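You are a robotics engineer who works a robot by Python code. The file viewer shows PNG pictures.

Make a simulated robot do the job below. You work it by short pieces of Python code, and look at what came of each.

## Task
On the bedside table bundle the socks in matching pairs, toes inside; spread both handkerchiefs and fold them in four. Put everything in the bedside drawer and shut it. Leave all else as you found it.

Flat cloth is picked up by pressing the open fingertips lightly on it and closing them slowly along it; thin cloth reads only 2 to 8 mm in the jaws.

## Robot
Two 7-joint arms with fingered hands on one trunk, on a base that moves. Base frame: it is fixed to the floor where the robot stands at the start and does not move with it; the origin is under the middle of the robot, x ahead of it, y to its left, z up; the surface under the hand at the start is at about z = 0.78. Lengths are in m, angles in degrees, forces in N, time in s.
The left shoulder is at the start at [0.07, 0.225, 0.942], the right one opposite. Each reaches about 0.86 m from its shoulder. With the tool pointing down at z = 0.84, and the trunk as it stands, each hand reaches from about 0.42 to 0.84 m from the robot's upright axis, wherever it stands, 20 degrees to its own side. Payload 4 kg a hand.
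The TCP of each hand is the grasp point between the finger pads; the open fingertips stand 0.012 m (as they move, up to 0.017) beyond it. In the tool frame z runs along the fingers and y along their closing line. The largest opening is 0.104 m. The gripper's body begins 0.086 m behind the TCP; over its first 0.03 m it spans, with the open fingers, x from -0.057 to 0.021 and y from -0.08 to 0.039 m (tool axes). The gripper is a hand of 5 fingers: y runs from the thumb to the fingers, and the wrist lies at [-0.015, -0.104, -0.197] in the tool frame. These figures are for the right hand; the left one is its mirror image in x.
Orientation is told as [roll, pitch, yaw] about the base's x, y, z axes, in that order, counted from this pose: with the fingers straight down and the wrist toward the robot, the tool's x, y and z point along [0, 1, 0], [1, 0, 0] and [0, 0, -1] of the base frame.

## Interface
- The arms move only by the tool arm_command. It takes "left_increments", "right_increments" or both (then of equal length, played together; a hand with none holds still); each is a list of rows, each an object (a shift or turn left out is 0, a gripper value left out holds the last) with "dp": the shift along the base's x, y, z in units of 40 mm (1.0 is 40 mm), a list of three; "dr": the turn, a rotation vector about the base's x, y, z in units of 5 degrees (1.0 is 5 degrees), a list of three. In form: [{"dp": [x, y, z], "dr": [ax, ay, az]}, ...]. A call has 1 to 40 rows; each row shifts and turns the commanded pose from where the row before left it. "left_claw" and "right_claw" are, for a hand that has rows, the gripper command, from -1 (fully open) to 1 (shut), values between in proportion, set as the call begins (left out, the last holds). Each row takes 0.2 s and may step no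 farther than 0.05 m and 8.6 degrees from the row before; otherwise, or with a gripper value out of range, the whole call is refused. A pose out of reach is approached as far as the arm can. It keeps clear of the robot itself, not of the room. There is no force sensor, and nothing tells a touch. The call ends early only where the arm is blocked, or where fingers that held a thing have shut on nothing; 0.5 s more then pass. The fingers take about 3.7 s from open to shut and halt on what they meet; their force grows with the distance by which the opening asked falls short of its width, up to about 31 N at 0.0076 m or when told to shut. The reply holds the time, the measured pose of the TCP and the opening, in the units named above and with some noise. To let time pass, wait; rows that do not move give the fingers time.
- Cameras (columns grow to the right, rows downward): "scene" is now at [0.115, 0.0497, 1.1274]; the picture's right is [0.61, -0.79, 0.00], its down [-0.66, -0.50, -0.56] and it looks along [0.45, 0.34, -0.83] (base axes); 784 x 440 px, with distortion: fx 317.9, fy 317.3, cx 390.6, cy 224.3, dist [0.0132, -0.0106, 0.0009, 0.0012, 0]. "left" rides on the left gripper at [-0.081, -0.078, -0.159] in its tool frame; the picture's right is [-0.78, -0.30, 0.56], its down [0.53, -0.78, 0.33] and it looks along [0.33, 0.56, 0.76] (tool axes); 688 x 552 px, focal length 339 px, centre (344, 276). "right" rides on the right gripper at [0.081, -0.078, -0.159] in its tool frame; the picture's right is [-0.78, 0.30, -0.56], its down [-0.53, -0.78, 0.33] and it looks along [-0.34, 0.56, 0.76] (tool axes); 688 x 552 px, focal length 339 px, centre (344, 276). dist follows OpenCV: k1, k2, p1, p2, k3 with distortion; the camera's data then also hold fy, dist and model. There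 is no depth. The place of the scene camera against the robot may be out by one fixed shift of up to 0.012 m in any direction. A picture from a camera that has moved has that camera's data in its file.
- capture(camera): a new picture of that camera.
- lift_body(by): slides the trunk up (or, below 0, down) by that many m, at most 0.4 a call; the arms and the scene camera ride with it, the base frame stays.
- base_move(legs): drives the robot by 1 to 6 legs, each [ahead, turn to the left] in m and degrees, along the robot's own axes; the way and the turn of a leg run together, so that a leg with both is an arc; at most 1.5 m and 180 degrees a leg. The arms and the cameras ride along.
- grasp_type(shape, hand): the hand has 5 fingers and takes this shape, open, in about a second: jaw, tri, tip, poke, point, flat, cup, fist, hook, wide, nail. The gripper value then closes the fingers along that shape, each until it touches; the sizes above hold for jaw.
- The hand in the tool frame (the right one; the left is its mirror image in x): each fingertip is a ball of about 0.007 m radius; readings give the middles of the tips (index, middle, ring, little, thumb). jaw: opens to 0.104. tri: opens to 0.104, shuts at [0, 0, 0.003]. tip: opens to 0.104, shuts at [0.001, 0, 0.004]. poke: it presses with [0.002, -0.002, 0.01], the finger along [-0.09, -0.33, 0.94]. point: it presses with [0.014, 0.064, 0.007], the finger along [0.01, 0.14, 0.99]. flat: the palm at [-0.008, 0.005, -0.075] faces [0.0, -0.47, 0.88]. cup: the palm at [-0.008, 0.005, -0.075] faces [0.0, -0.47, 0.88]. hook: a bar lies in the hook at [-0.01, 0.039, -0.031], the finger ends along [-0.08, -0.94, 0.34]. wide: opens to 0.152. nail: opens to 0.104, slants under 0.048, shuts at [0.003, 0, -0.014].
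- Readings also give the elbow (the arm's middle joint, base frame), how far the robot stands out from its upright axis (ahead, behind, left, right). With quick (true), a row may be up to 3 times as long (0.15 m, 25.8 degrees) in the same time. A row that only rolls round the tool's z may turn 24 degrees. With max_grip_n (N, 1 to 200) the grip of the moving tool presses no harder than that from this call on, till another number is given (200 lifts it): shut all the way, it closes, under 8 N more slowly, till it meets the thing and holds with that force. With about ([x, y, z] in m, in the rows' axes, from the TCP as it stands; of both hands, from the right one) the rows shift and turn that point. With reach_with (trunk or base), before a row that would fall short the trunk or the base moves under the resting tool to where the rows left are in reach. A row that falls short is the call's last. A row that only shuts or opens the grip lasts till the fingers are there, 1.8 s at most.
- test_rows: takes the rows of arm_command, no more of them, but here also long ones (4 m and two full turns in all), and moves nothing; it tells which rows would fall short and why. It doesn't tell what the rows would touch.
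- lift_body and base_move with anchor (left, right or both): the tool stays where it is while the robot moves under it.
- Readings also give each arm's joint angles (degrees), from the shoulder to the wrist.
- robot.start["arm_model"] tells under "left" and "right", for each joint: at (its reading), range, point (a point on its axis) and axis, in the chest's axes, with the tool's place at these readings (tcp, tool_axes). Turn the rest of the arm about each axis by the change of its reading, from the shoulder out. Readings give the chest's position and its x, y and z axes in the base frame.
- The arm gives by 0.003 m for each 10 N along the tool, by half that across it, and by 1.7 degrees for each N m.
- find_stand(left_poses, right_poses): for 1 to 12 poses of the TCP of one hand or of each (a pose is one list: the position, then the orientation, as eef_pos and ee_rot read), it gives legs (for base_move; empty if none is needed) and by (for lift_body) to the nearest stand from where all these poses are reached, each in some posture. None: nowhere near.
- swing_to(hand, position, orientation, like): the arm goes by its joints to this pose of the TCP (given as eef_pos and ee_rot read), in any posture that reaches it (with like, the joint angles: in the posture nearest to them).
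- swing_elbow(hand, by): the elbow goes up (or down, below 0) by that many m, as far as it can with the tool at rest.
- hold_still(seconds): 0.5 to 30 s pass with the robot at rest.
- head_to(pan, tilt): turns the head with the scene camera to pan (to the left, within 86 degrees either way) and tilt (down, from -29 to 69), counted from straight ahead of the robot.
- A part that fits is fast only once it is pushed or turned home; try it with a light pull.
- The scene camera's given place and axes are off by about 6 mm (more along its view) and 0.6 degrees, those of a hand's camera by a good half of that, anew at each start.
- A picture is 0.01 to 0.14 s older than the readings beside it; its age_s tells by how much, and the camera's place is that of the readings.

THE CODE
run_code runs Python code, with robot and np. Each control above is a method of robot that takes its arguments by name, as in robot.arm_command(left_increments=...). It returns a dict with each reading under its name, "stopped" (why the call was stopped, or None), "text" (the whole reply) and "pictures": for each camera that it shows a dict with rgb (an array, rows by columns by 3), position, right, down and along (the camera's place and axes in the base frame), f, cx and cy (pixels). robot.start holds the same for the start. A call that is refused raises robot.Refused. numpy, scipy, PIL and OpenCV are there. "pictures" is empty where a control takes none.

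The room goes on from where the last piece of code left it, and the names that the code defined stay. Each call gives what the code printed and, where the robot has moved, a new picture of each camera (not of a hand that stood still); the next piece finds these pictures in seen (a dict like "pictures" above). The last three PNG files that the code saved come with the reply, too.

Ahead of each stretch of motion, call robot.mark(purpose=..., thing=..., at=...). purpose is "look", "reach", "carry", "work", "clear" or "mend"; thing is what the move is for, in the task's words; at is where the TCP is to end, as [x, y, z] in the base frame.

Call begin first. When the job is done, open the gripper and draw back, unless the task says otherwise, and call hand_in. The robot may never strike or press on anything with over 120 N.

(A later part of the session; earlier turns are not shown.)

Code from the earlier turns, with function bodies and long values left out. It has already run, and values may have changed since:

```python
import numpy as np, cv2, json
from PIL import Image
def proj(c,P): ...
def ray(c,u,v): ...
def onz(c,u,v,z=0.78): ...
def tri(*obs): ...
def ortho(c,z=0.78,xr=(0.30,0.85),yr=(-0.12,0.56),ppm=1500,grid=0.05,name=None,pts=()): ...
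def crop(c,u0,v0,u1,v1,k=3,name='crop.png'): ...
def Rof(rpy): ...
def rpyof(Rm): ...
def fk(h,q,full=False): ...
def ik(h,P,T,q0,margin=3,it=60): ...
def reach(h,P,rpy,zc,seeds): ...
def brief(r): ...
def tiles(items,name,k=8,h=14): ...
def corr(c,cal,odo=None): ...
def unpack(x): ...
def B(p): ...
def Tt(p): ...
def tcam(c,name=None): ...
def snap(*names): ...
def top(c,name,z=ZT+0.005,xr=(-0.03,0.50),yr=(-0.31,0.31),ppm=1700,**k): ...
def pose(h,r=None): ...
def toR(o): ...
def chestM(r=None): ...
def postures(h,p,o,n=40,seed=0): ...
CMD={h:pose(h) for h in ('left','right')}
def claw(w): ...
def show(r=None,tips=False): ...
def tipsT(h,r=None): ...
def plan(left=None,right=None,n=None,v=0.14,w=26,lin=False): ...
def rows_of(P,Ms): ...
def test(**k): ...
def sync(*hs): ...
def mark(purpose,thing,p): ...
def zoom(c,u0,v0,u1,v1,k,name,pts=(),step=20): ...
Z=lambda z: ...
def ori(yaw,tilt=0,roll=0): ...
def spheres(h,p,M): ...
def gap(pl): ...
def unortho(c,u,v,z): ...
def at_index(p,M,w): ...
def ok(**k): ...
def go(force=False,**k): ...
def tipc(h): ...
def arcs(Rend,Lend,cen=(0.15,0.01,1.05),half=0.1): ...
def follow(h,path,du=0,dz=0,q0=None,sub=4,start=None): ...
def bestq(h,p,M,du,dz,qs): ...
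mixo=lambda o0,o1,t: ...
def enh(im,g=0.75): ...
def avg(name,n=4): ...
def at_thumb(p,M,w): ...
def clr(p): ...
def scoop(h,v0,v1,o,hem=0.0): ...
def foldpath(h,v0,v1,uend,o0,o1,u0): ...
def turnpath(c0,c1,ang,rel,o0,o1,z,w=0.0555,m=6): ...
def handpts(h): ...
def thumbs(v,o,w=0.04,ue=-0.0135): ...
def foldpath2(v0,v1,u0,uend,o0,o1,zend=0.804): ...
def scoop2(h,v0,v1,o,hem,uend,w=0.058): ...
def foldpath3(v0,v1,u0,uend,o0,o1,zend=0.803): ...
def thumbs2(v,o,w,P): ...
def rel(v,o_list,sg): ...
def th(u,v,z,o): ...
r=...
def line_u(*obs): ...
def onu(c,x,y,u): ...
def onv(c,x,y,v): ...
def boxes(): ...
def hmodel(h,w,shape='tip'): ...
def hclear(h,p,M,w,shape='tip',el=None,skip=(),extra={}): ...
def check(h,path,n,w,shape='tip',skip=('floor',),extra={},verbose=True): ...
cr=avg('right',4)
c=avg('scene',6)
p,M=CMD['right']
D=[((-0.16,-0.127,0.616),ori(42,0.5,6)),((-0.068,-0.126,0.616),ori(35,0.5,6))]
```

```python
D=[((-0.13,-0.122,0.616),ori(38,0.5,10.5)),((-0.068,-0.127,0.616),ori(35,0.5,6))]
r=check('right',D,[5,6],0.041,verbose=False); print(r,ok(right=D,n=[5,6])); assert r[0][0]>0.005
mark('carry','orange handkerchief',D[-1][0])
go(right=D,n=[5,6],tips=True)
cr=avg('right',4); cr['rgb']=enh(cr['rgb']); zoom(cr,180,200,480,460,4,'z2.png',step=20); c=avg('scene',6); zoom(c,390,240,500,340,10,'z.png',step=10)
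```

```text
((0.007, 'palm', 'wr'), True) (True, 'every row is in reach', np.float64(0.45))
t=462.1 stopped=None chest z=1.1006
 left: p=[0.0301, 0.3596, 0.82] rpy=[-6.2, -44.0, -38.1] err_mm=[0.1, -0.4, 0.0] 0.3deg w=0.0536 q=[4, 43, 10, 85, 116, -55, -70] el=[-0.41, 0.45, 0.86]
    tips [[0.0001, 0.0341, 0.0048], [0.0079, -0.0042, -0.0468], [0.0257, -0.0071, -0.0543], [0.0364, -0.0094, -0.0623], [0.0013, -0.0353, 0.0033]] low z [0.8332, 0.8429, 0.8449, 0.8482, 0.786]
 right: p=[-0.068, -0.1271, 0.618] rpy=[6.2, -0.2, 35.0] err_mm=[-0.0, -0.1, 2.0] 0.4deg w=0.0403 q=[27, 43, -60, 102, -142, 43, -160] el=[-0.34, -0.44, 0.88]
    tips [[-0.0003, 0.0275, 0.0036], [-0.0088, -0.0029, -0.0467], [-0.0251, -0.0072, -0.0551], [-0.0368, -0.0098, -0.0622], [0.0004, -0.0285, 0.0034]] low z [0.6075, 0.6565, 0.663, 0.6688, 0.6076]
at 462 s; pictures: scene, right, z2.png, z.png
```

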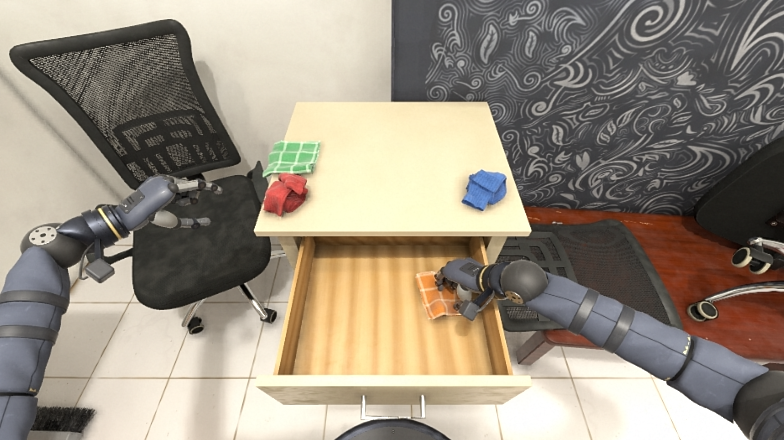

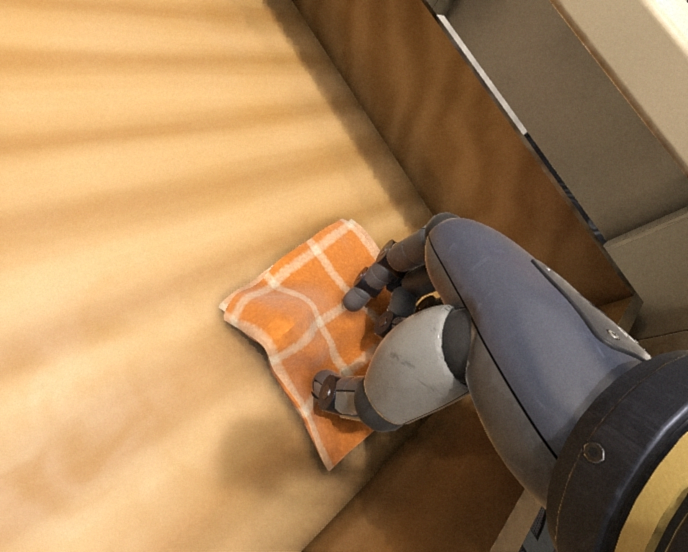

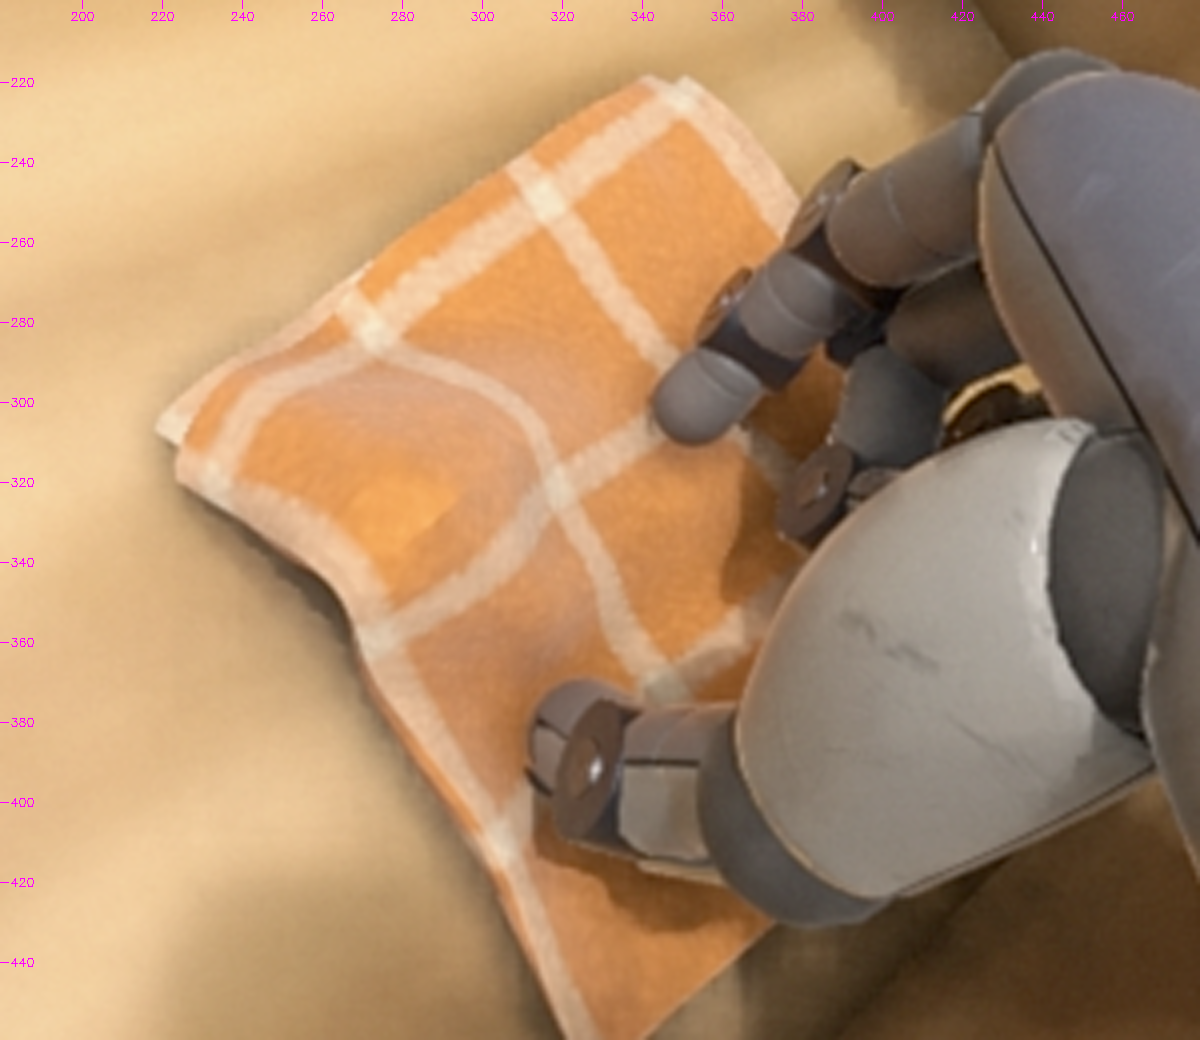

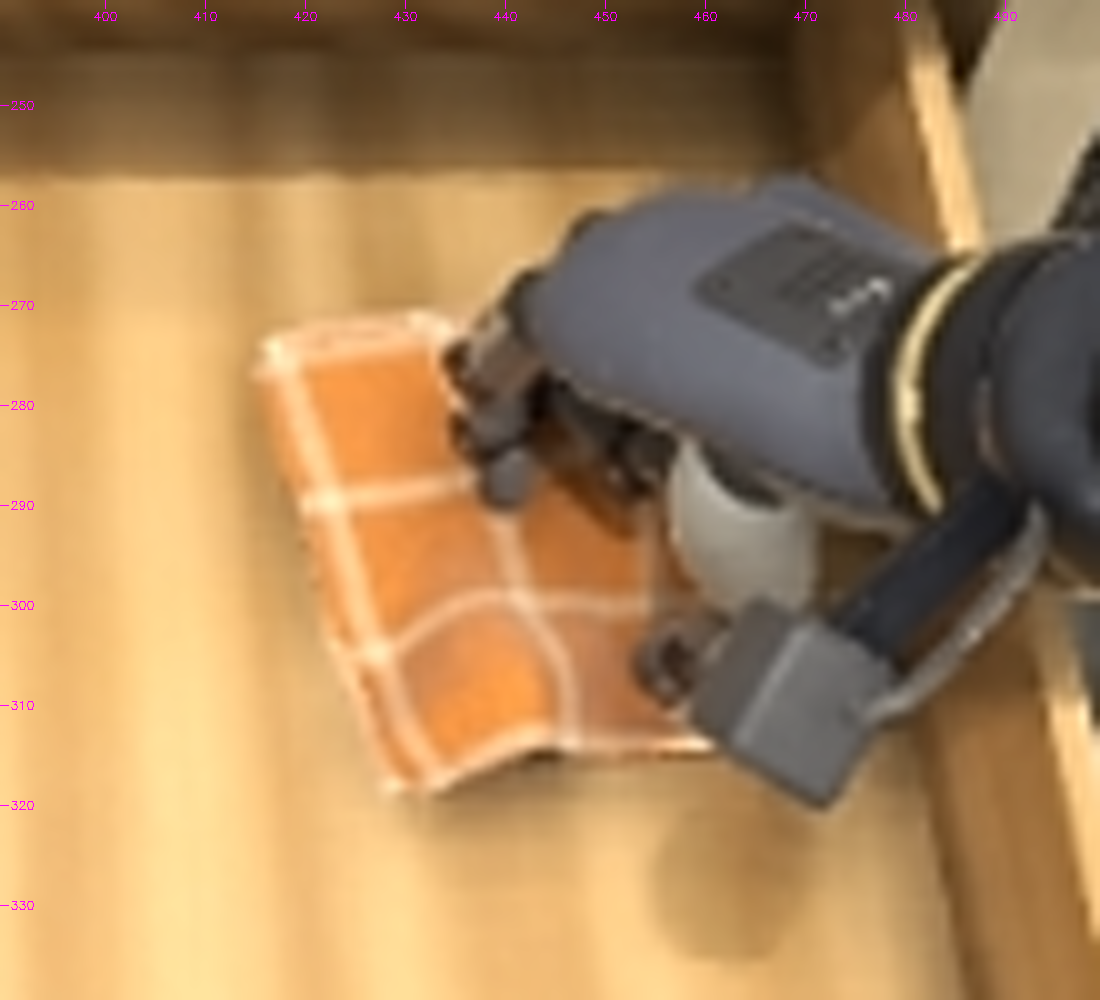

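```python
cl=avg('left',4); cl['rgb']=enh(cl['rgb'],0.9); zoom(cl,300,195,510,345,6,'z2.png',step=10)
print(tri((c,262.5,176.5),(cl,357,327))); print(tri((c,273.5,143.5),(cl,314,317)))
print(tri((c,258.5,160),(cl,270,493)))
Image.fromarray(cl['rgb']).resize((1032,828),Image.BICUBIC).save('l.png')
```

```text
(array([0.16056418, 0.30195946, 0.77276303]), [0.0002, 0.0002])
(array([0.27521336, 0.30072814, 0.77980211]), [0.0011, 0.0011])
(array([0.55360566, 0.50436006, 0.48753912]), [0.0026, 0.0026])
at 462 s; pictures: z2.png, l.png
```

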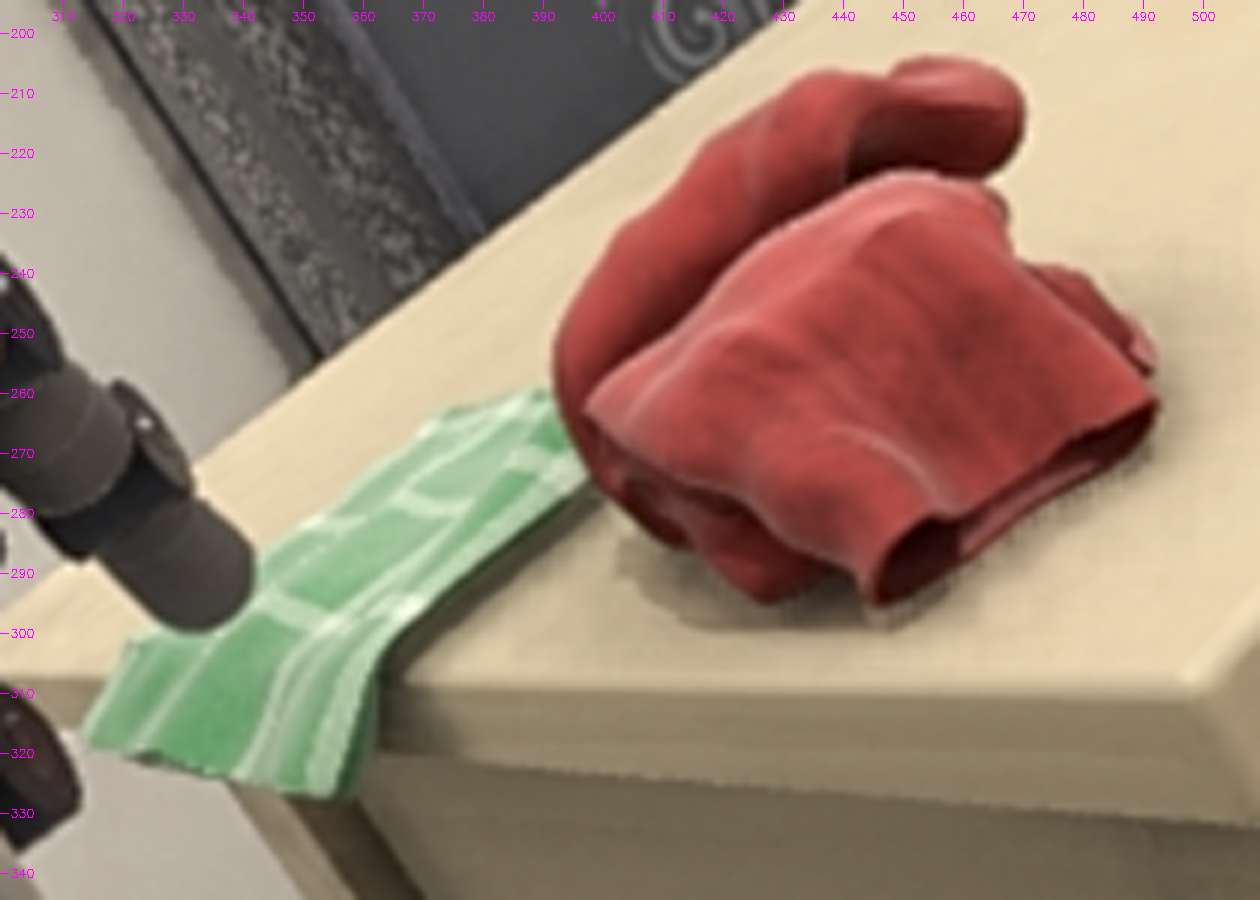

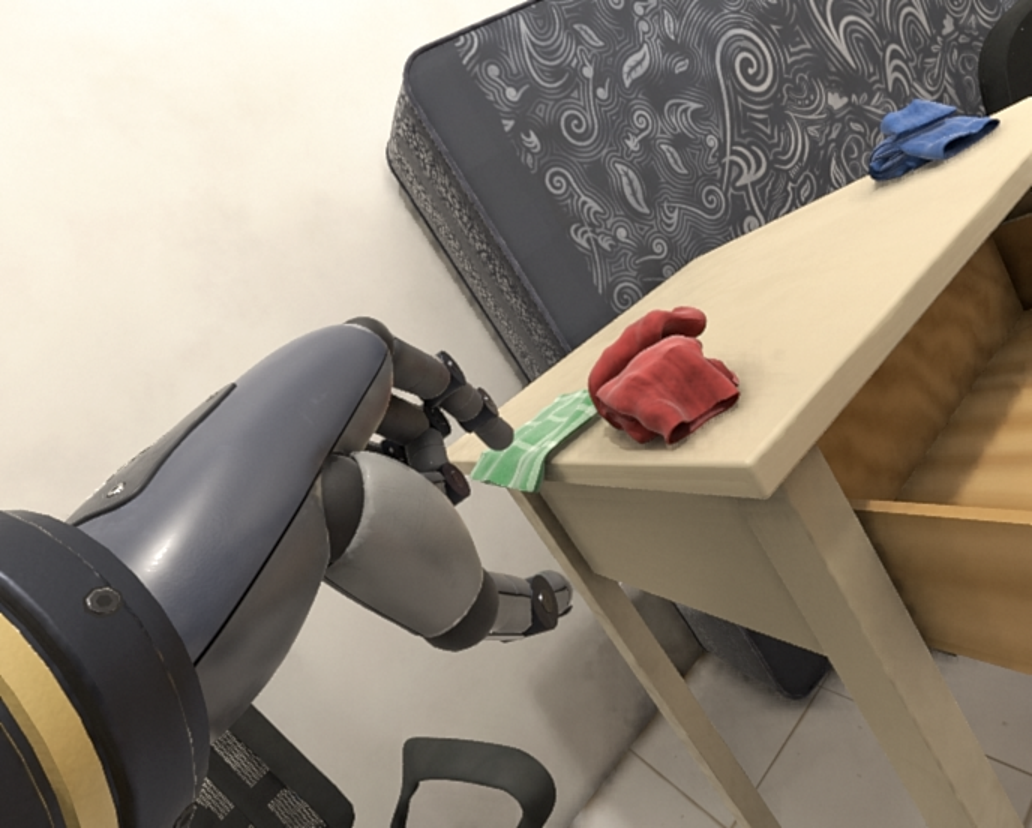

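```python
w=0.054
og=(-40,54,0)
def thl(u,v,z,o): M=ori(*o); return (at_thumb((u,v,z),M,w),M)
LG=[thl(0.11,0.345,0.772,(-39,50,-3)),thl(0.172,0.322,0.750,og),thl(0.181,0.291,0.752,og)]
LG2=[thl(0.182,0.2875,0.764,og),thl(0.182,0.287,0.783,og)]
print(check('left',LG+LG2,[5,4,4,2,4],w,verbose=False), ok(left=LG+LG2,n=[5,4,4,2,4]), follow('left',LG+LG2)[-1])
print(onz(cl,400,308.5,0.78),onz(cl,500,307.5,0.78),onz(cl,305,307,0.78), onz(c,270,182,0.78))
RX=[((-0.075,-0.122,0.645),ori(34,2,9)),((-0.10,-0.12,0.72),ori(28,8,16)),((-0.075,-0.14,0.83),ori(18,10,22))]
print(check('right',RX,[3,4,5],0.041,verbose=False))
for o in ((-30,0,0),(-30,0,10),(-20,0,15),(-15,0,15),(-10,0,10),(60,0,0),(45,0,0)):
    P=RX+[((0.06,-0.19,0.88),ori(*o)),((0.095,-0.2,0.795),ori(*o))]
    print(o,ok(right=P,n=[3,4,5,10,5])[:2],follow('right',P)[-1])
```

```text
((0.002, 'ttip', 'slab'), True) (True, 'every row is in reach', np.float64(0.406)) (True, [35, 24, -2, 53, 112, -52, -91], [-0.26, 0.36, 0.86])
[0.10276368 0.27995924 0.78      ] [-0.00100145  0.27769313  0.78      ] [0.36686189 0.27925361 0.78      ] [0.13530046 0.27668135 0.78      ]
((0.013, 'palm', 'wr'), True)
(-30, 0, 0) (True, 'every row is in reach') (True, [52, 29, -53, 92, -160, 94, -108], [-0.22, -0.37, 0.93])
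(-30, 0, 10) (True, 'every row is in reach') (True, [46, 33, -48, 97, -158, 87, -105], [-0.24, -0.39, 0.91])
(-20, 0, 15) (True, 'every row is in reach') (True, [44, 37, -45, 98, -151, 75, -113], [-0.26, -0.42, 0.91])
(-15, 0, 15) (True, 'every row is in reach') (True, [44, 38, -45, 98, -147, 72, -118], [-0.26, -0.42, 0.92])
(-10, 0, 10) (True, 'every row is in reach') (True, [46, 38, -48, 97, -146, 73, -124], [-0.25, -0.42, 0.92])
(60, 0, 0) (False, 'right hand would fall short: row 18, 19, 20, 21, 22, 24, 25, 26 (row 18: joint 7 at its end (1 is at the shoulder); short by 0.013 m and 5.0 degrees; another posture of the arm reaches the last pose; with reach_with the robot looks for a place from which the rows are in reach)') (False, [104, 37, -144, 82, -161, -19, -107], [-0.19, -0.42, 1.15])
(45, 0, 0) (False, 'right hand would fall short: row 20, 21, 22, 23, 24, 25, 26 (row 20: joint 7 at its end (1 is at the shoulder); short by 0.004 m and 1.0 degrees; another posture of the arm reaches the last pose; with reach_with the robot looks for a place from which the rows are in reach)') (False, [99, 46, -121, 90, -98, 27, -169], [-0.22, -0.46, 1.13])
at 462 s; pictures: scene
```

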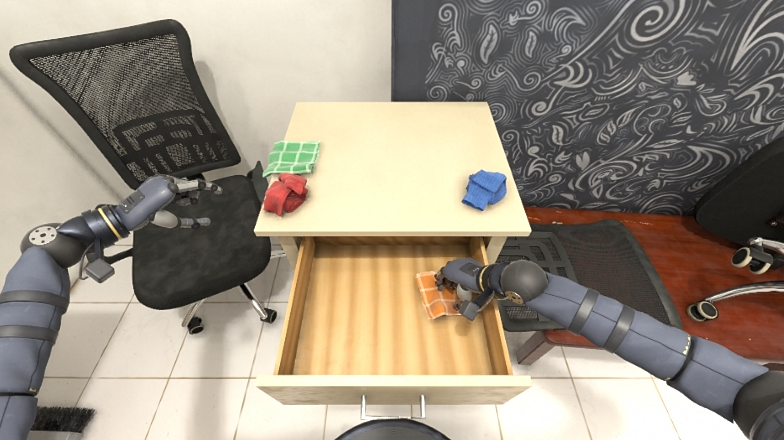

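```python
LG=[thl(0.04,0.368,0.788,(-38,46,-5)),thl(0.11,0.352,0.772,(-39,50,-3)),thl(0.170,0.324,0.750,og),thl(0.181,0.293,0.751,og)]
RXX=RX+[((0.065,-0.19,0.885),ori(-20,0,10))]
n=[3,4,5,8]
print(ok(left=LG,right=RXX,n=n),check('right',RXX,n,0.041,verbose=False),check('left',LG,n,w,verbose=False))
mark('reach','green handkerchief',LG[-1][0])
try: go(left=LG,right=RXX,n=n,tips=True)
except RuntimeError as e: print(e)
cl=avg('left',3); zoom(cl,230,240,470,440,5,'z2.png',step=20)
c=avg('scene',6); zoom(c,390,240,500,340,10,'z.png',step=10)
```

```text
(True, 'every row is in reach', np.float64(0.439)) ((0.013, 'palm', 'wr'), True) ((0.011, 'ttip', 'slab'), True)
t=466.7 stopped=None chest z=1.1011
 left: p=[0.1953, 0.2804, 0.7813] rpy=[0.1, -53.9, -40.1] err_mm=[0.4, -0.9, 0.2] 0.1deg w=0.0536 q=[36, 22, 2, 46, 111, -56, -98] el=[-0.26, 0.34, 0.86]
    tips [[0.0001, 0.0341, 0.0048], [0.0079, -0.0042, -0.0468], [0.0257, -0.0071, -0.0543], [0.0364, -0.0094, -0.0623], [0.0013, -0.0353, 0.0033]] low z [0.799, 0.7985, 0.8006, 0.8034, 0.7438]
 right: p=[0.0647, -0.19, 0.8848] rpy=[10.1, -0.1, -20.1] err_mm=[-0.3, -0.0, -0.2] 0.2deg w=0.0409 q=[53, 37, -45, 108, -147, 94, -112] el=[-0.23, -0.42, 0.95]
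    tips [[-0.0003, 0.0275, 0.0036], [-0.0088, -0.0029, -0.0467], [-0.0251, -0.0072, -0.0551], [-0.0368, -0.0098, -0.0622], [0.0004, -0.0285, 0.0034]] low z [0.8743, 0.9222, 0.9276, 0.9326, 0.8745]
at 467 s; pictures: scene, right, left, z2.png, z.png
```

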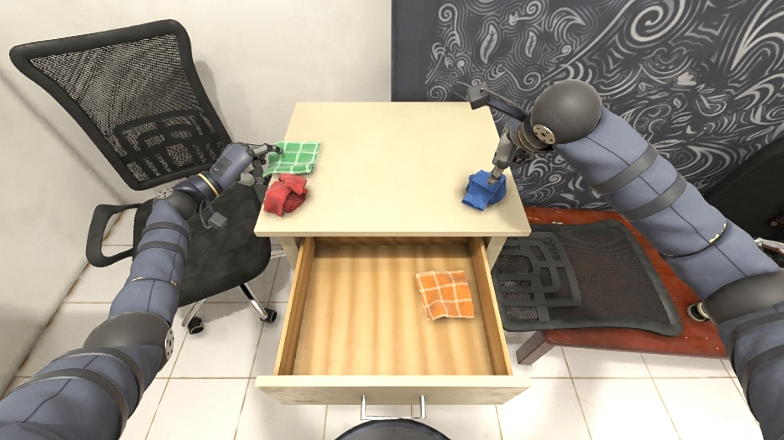

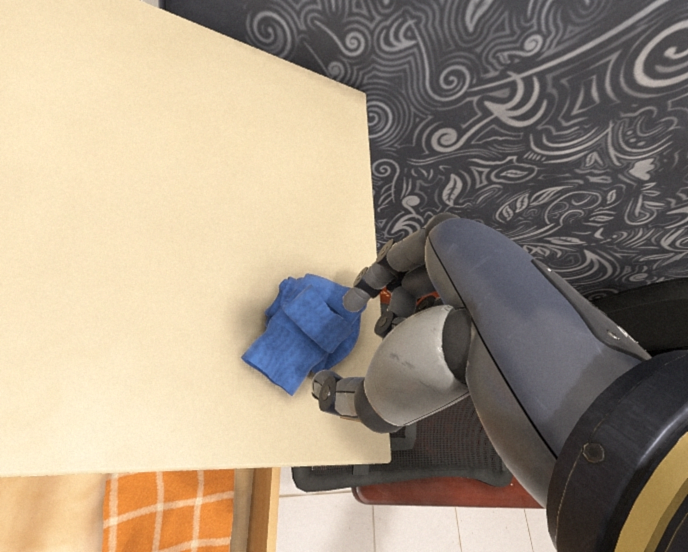

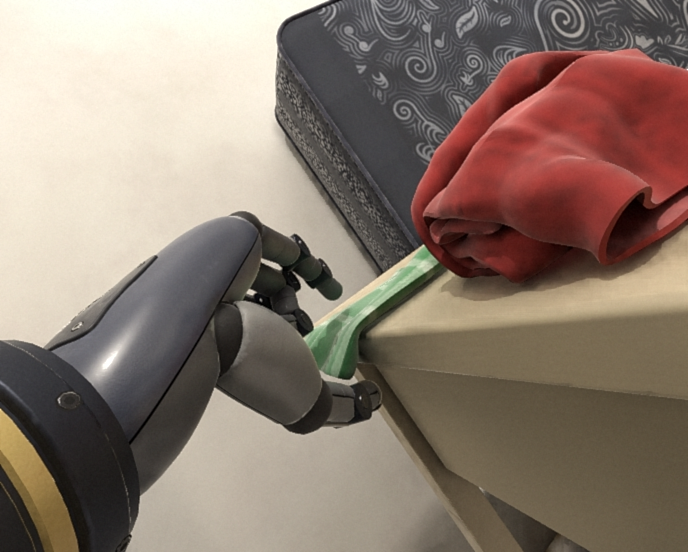

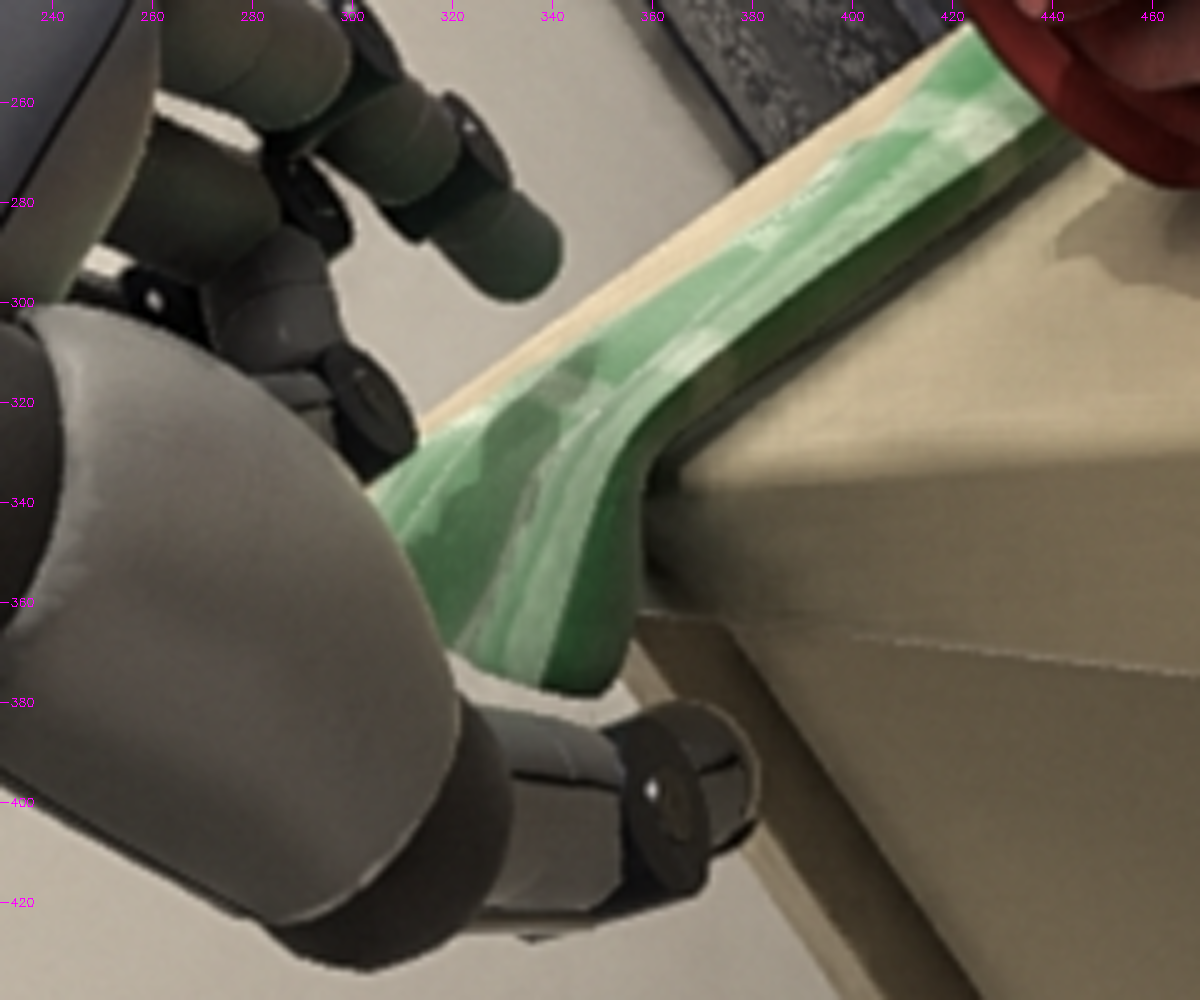

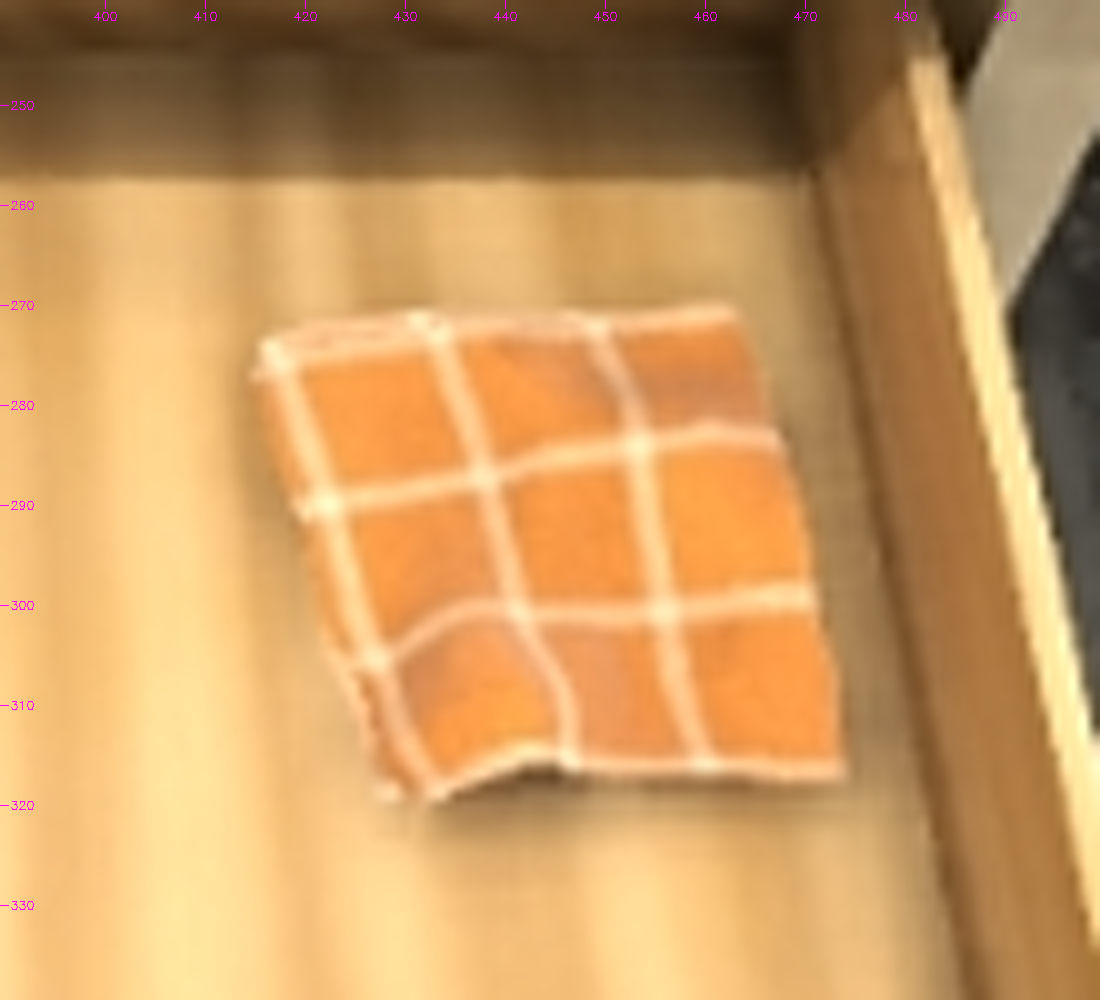

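```python
LG2=[thl(0.182,0.2888,0.757,og),thl(0.182,0.2886,0.782,og)]
go(left=LG2,n=[2,4],tips=True)
cl=avg('left',3); zoom(cl,230,240,470,440,5,'z2.png',step=20)
c=avg('scene',6); zoom(c,230,120,340,200,10,'z.png',step=10,pts=tipsT('left')[[0,4]])
```

```text
t=468.2 stopped=None chest z=1.1006
 left: p=[0.1965, 0.2764, 0.812] rpy=[0.1, -53.9, -40.1] err_mm=[0.6, -0.6, -0.1] 0.1deg w=0.0539 q=[35, 24, -1, 53, 111, -53, -91] el=[-0.26, 0.35, 0.86]
    tips [[0.0001, 0.0341, 0.0048], [0.0079, -0.0042, -0.0468], [0.0257, -0.0071, -0.0543], [0.0364, -0.0094, -0.0623], [0.0004, -0.0357, 0.0028]] low z [0.8297, 0.8292, 0.8313, 0.8341, 0.7745]
 right: p=[0.0651, -0.19, 0.8848] rpy=[10.1, -0.1, -20.0] err_mm=[0.1, -0.0, -0.2] 0.1deg w=0.0409 q=[53, 37, -45, 108, -147, 94, -112] el=[-0.23, -0.42, 0.95]
    tips [[-0.0003, 0.0275, 0.0036], [-0.0088, -0.0029, -0.0467], [-0.0251, -0.0072, -0.0551], [-0.0368, -0.0098, -0.0622], [0.0004, -0.0285, 0.0034]] low z [0.8743, 0.9222, 0.9276, 0.9326, 0.8745]
at 468 s; pictures: scene, left, z2.png, z.png
```

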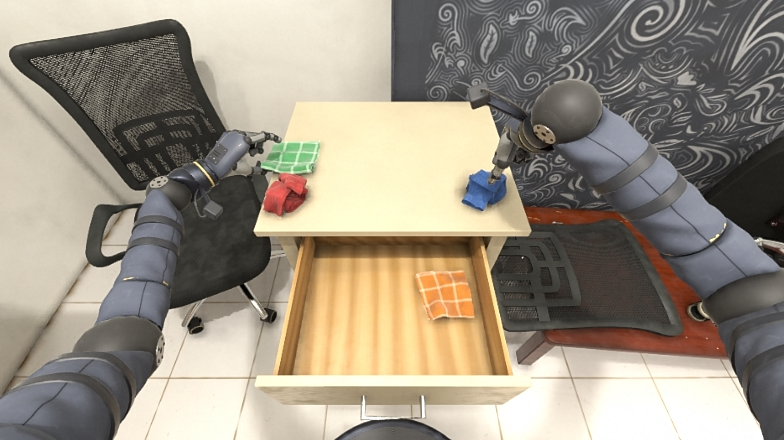

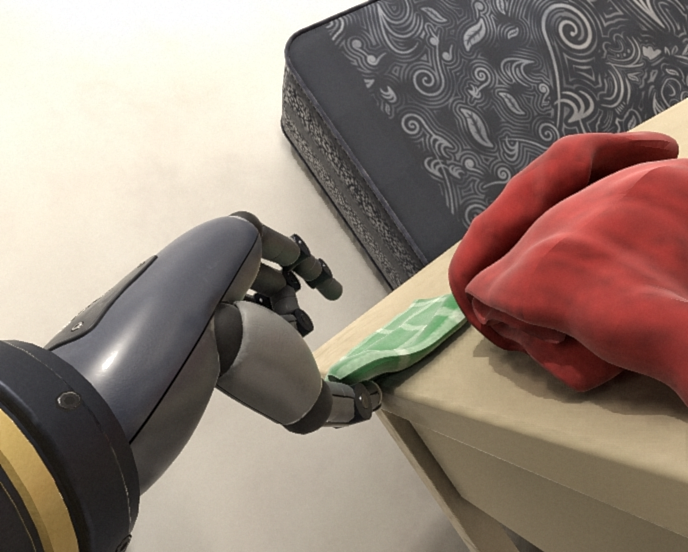

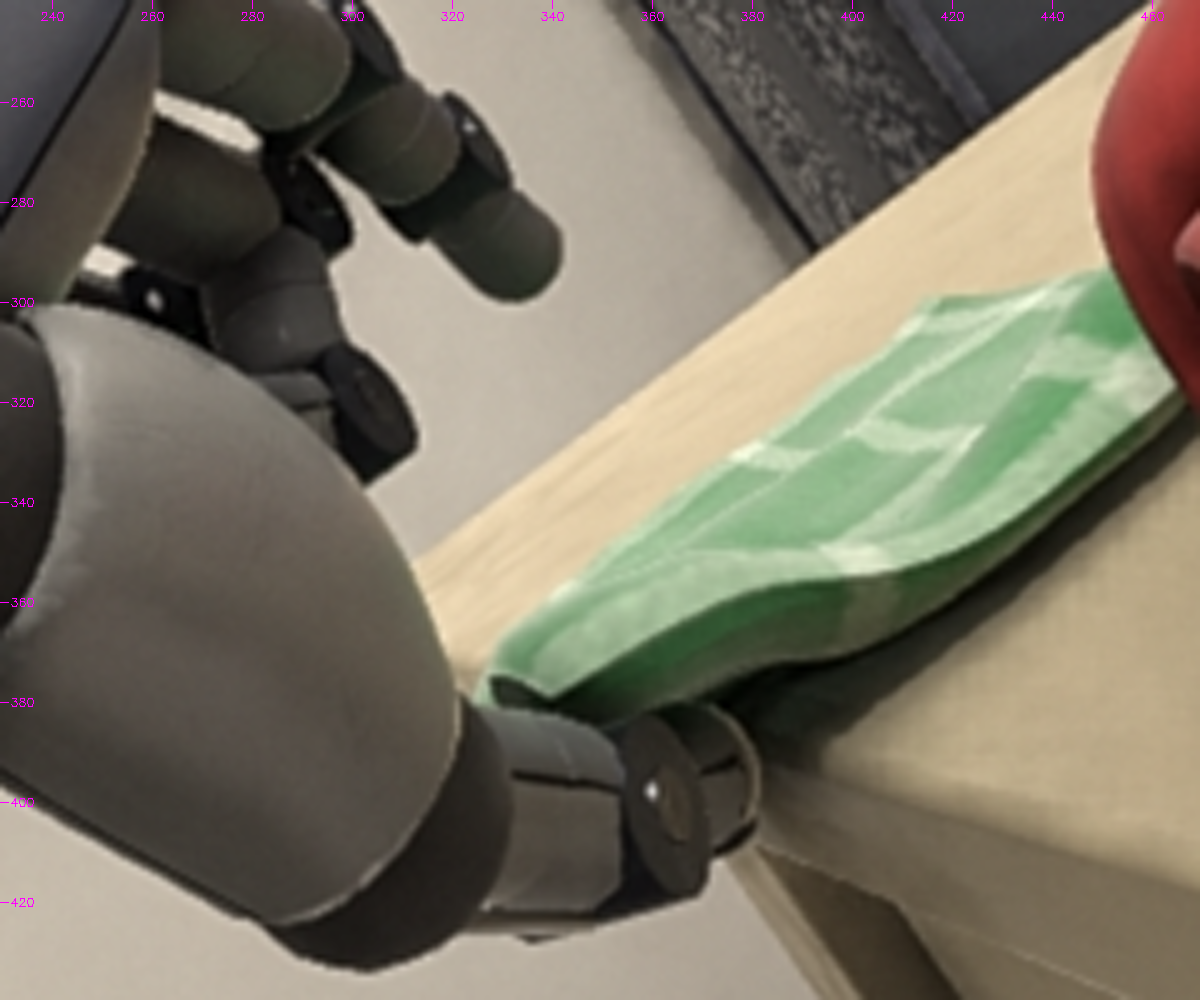

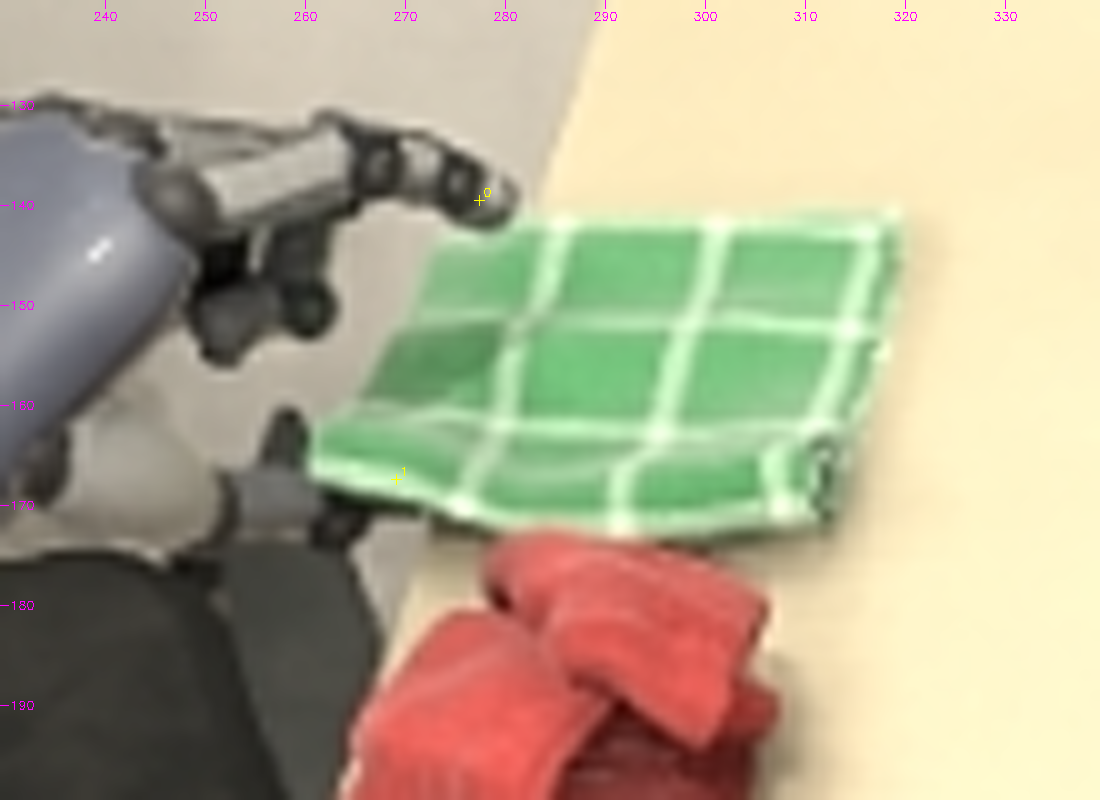

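```python
p,M=CMD['left']
go(left=[(p-0.0185*M[:,1],M),(None,None)],n=[10,2],lw=0.0,grip=9,lin=True,tips=True)
cl=avg('left',3); zoom(cl,230,240,470,440,5,'z2.png',step=20)
c=avg('scene',6); zoom(c,230,120,340,200,10,'z.png',step=10,pts=tipsT('left')[[0,4]])
```

```text
t=471.2 stopped=None chest z=1.1006
 left: p=[0.1877, 0.2833, 0.797] rpy=[0.1, -53.9, -40.1] err_mm=[0.2, -0.6, -0.1] 0.1deg w=0.0 q=[33, 24, 0, 52, 112, -54, -93] el=[-0.27, 0.35, 0.86]
    tips [[-0.0022, 0.0036, 0.0049], [0.0087, -0.0042, -0.0522], [0.0255, -0.0069, -0.0591], [0.0364, -0.0088, -0.065], [0.0011, -0.0105, 0.0044]] low z [0.79, 0.8174, 0.8193, 0.8212, 0.7789]
 right: p=[0.0649, -0.1898, 0.8848] rpy=[10.1, -0.2, -20.0] err_mm=[-0.1, 0.2, -0.2] 0.2deg w=0.0409 q=[53, 37, -45, 108, -147, 94, -112] el=[-0.23, -0.42, 0.95]
    tips [[-0.0003, 0.0275, 0.0036], [-0.0088, -0.0029, -0.0467], [-0.0251, -0.0072, -0.0551], [-0.0368, -0.0098, -0.0622], [0.0004, -0.0285, 0.0034]] low z [0.8743, 0.9222, 0.9276, 0.9325, 0.8744]
at 471 s; pictures: scene, left, z2.png, z.png
```

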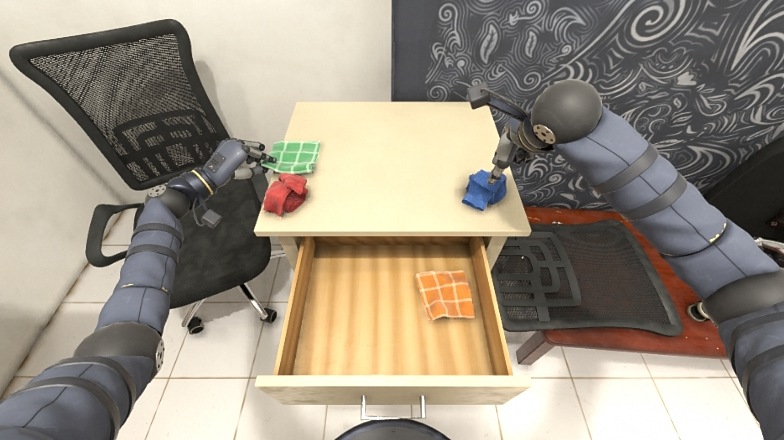

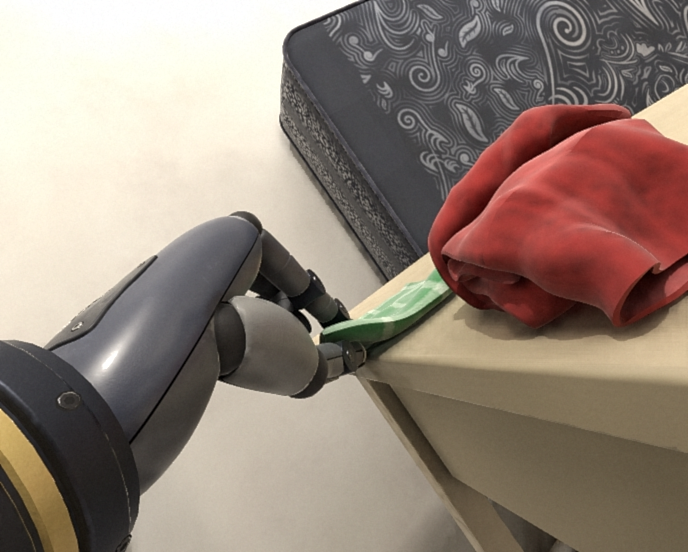

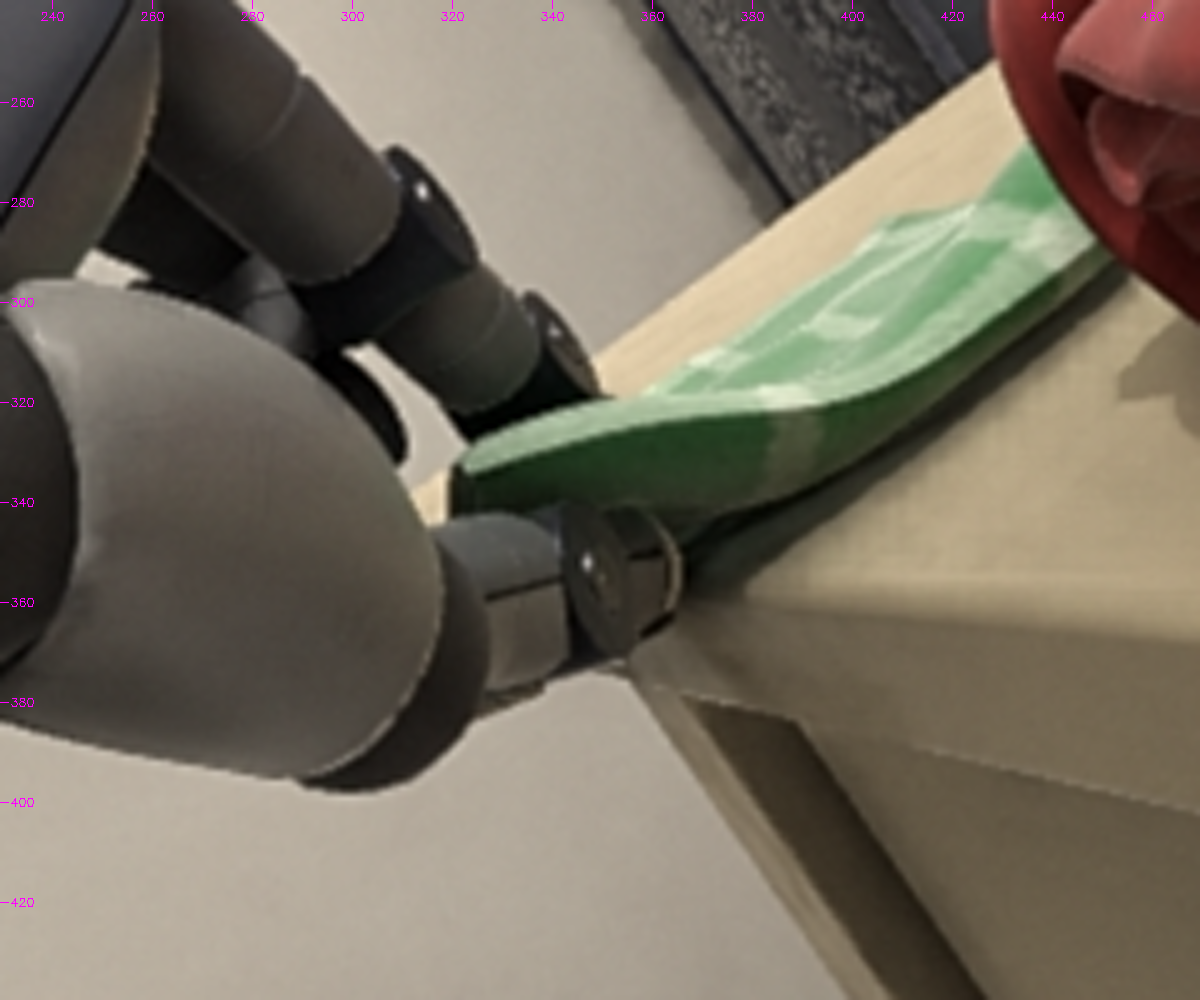

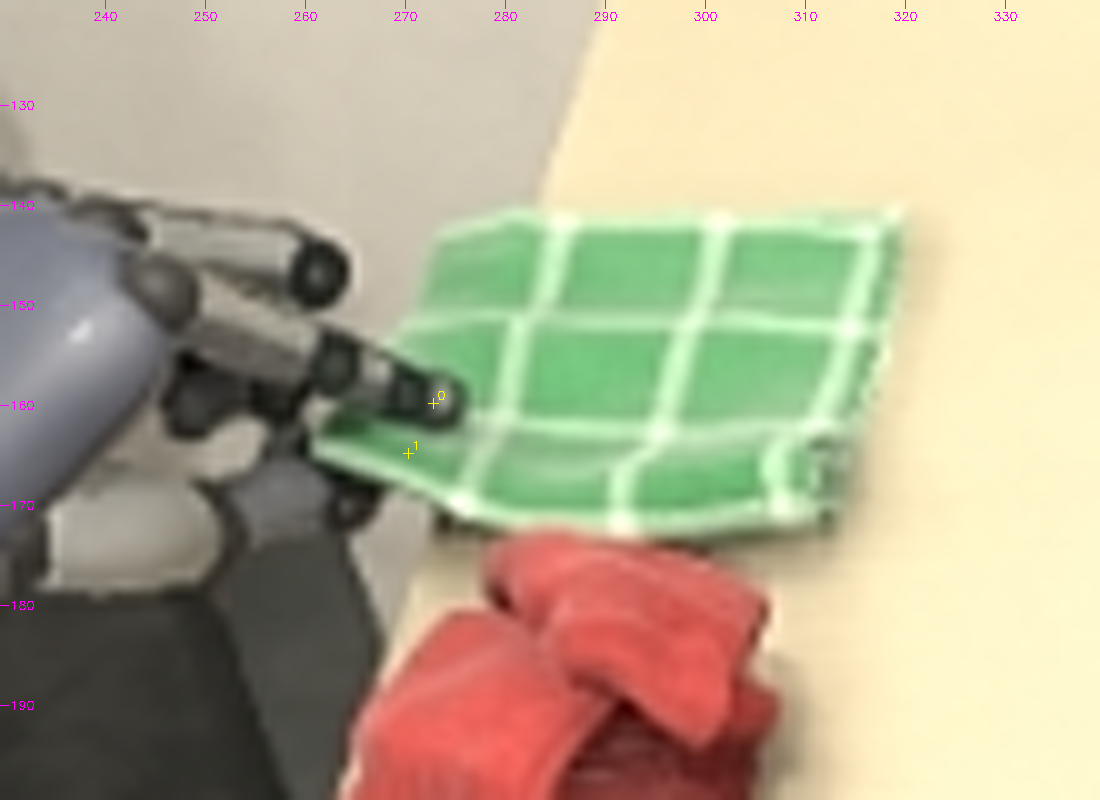

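```python
cr=avg('right',4); cr['rgb']=enh(cr['rgb'],0.8); zoom(cr,230,255,400,415,6,'z2.png',step=10)
zoom(c,450,155,525,220,13,'z.png',step=5)
a=top(cr,None,z=0.79,xr=(0.02,0.19),yr=(-0.28,-0.12),ppm=3500,grid=0.02); b=top(c,None,z=0.79,xr=(0.02,0.19),yr=(-0.28,-0.12),ppm=3500,grid=0.02)
Image.fromarray(np.hstack([a,b])).save('t.png')
print(cr['position'])
```

```text
[ 0.00936364 -0.11354113  1.05446437]
at 471 s; pictures: z2.png, z.png, t.png
```

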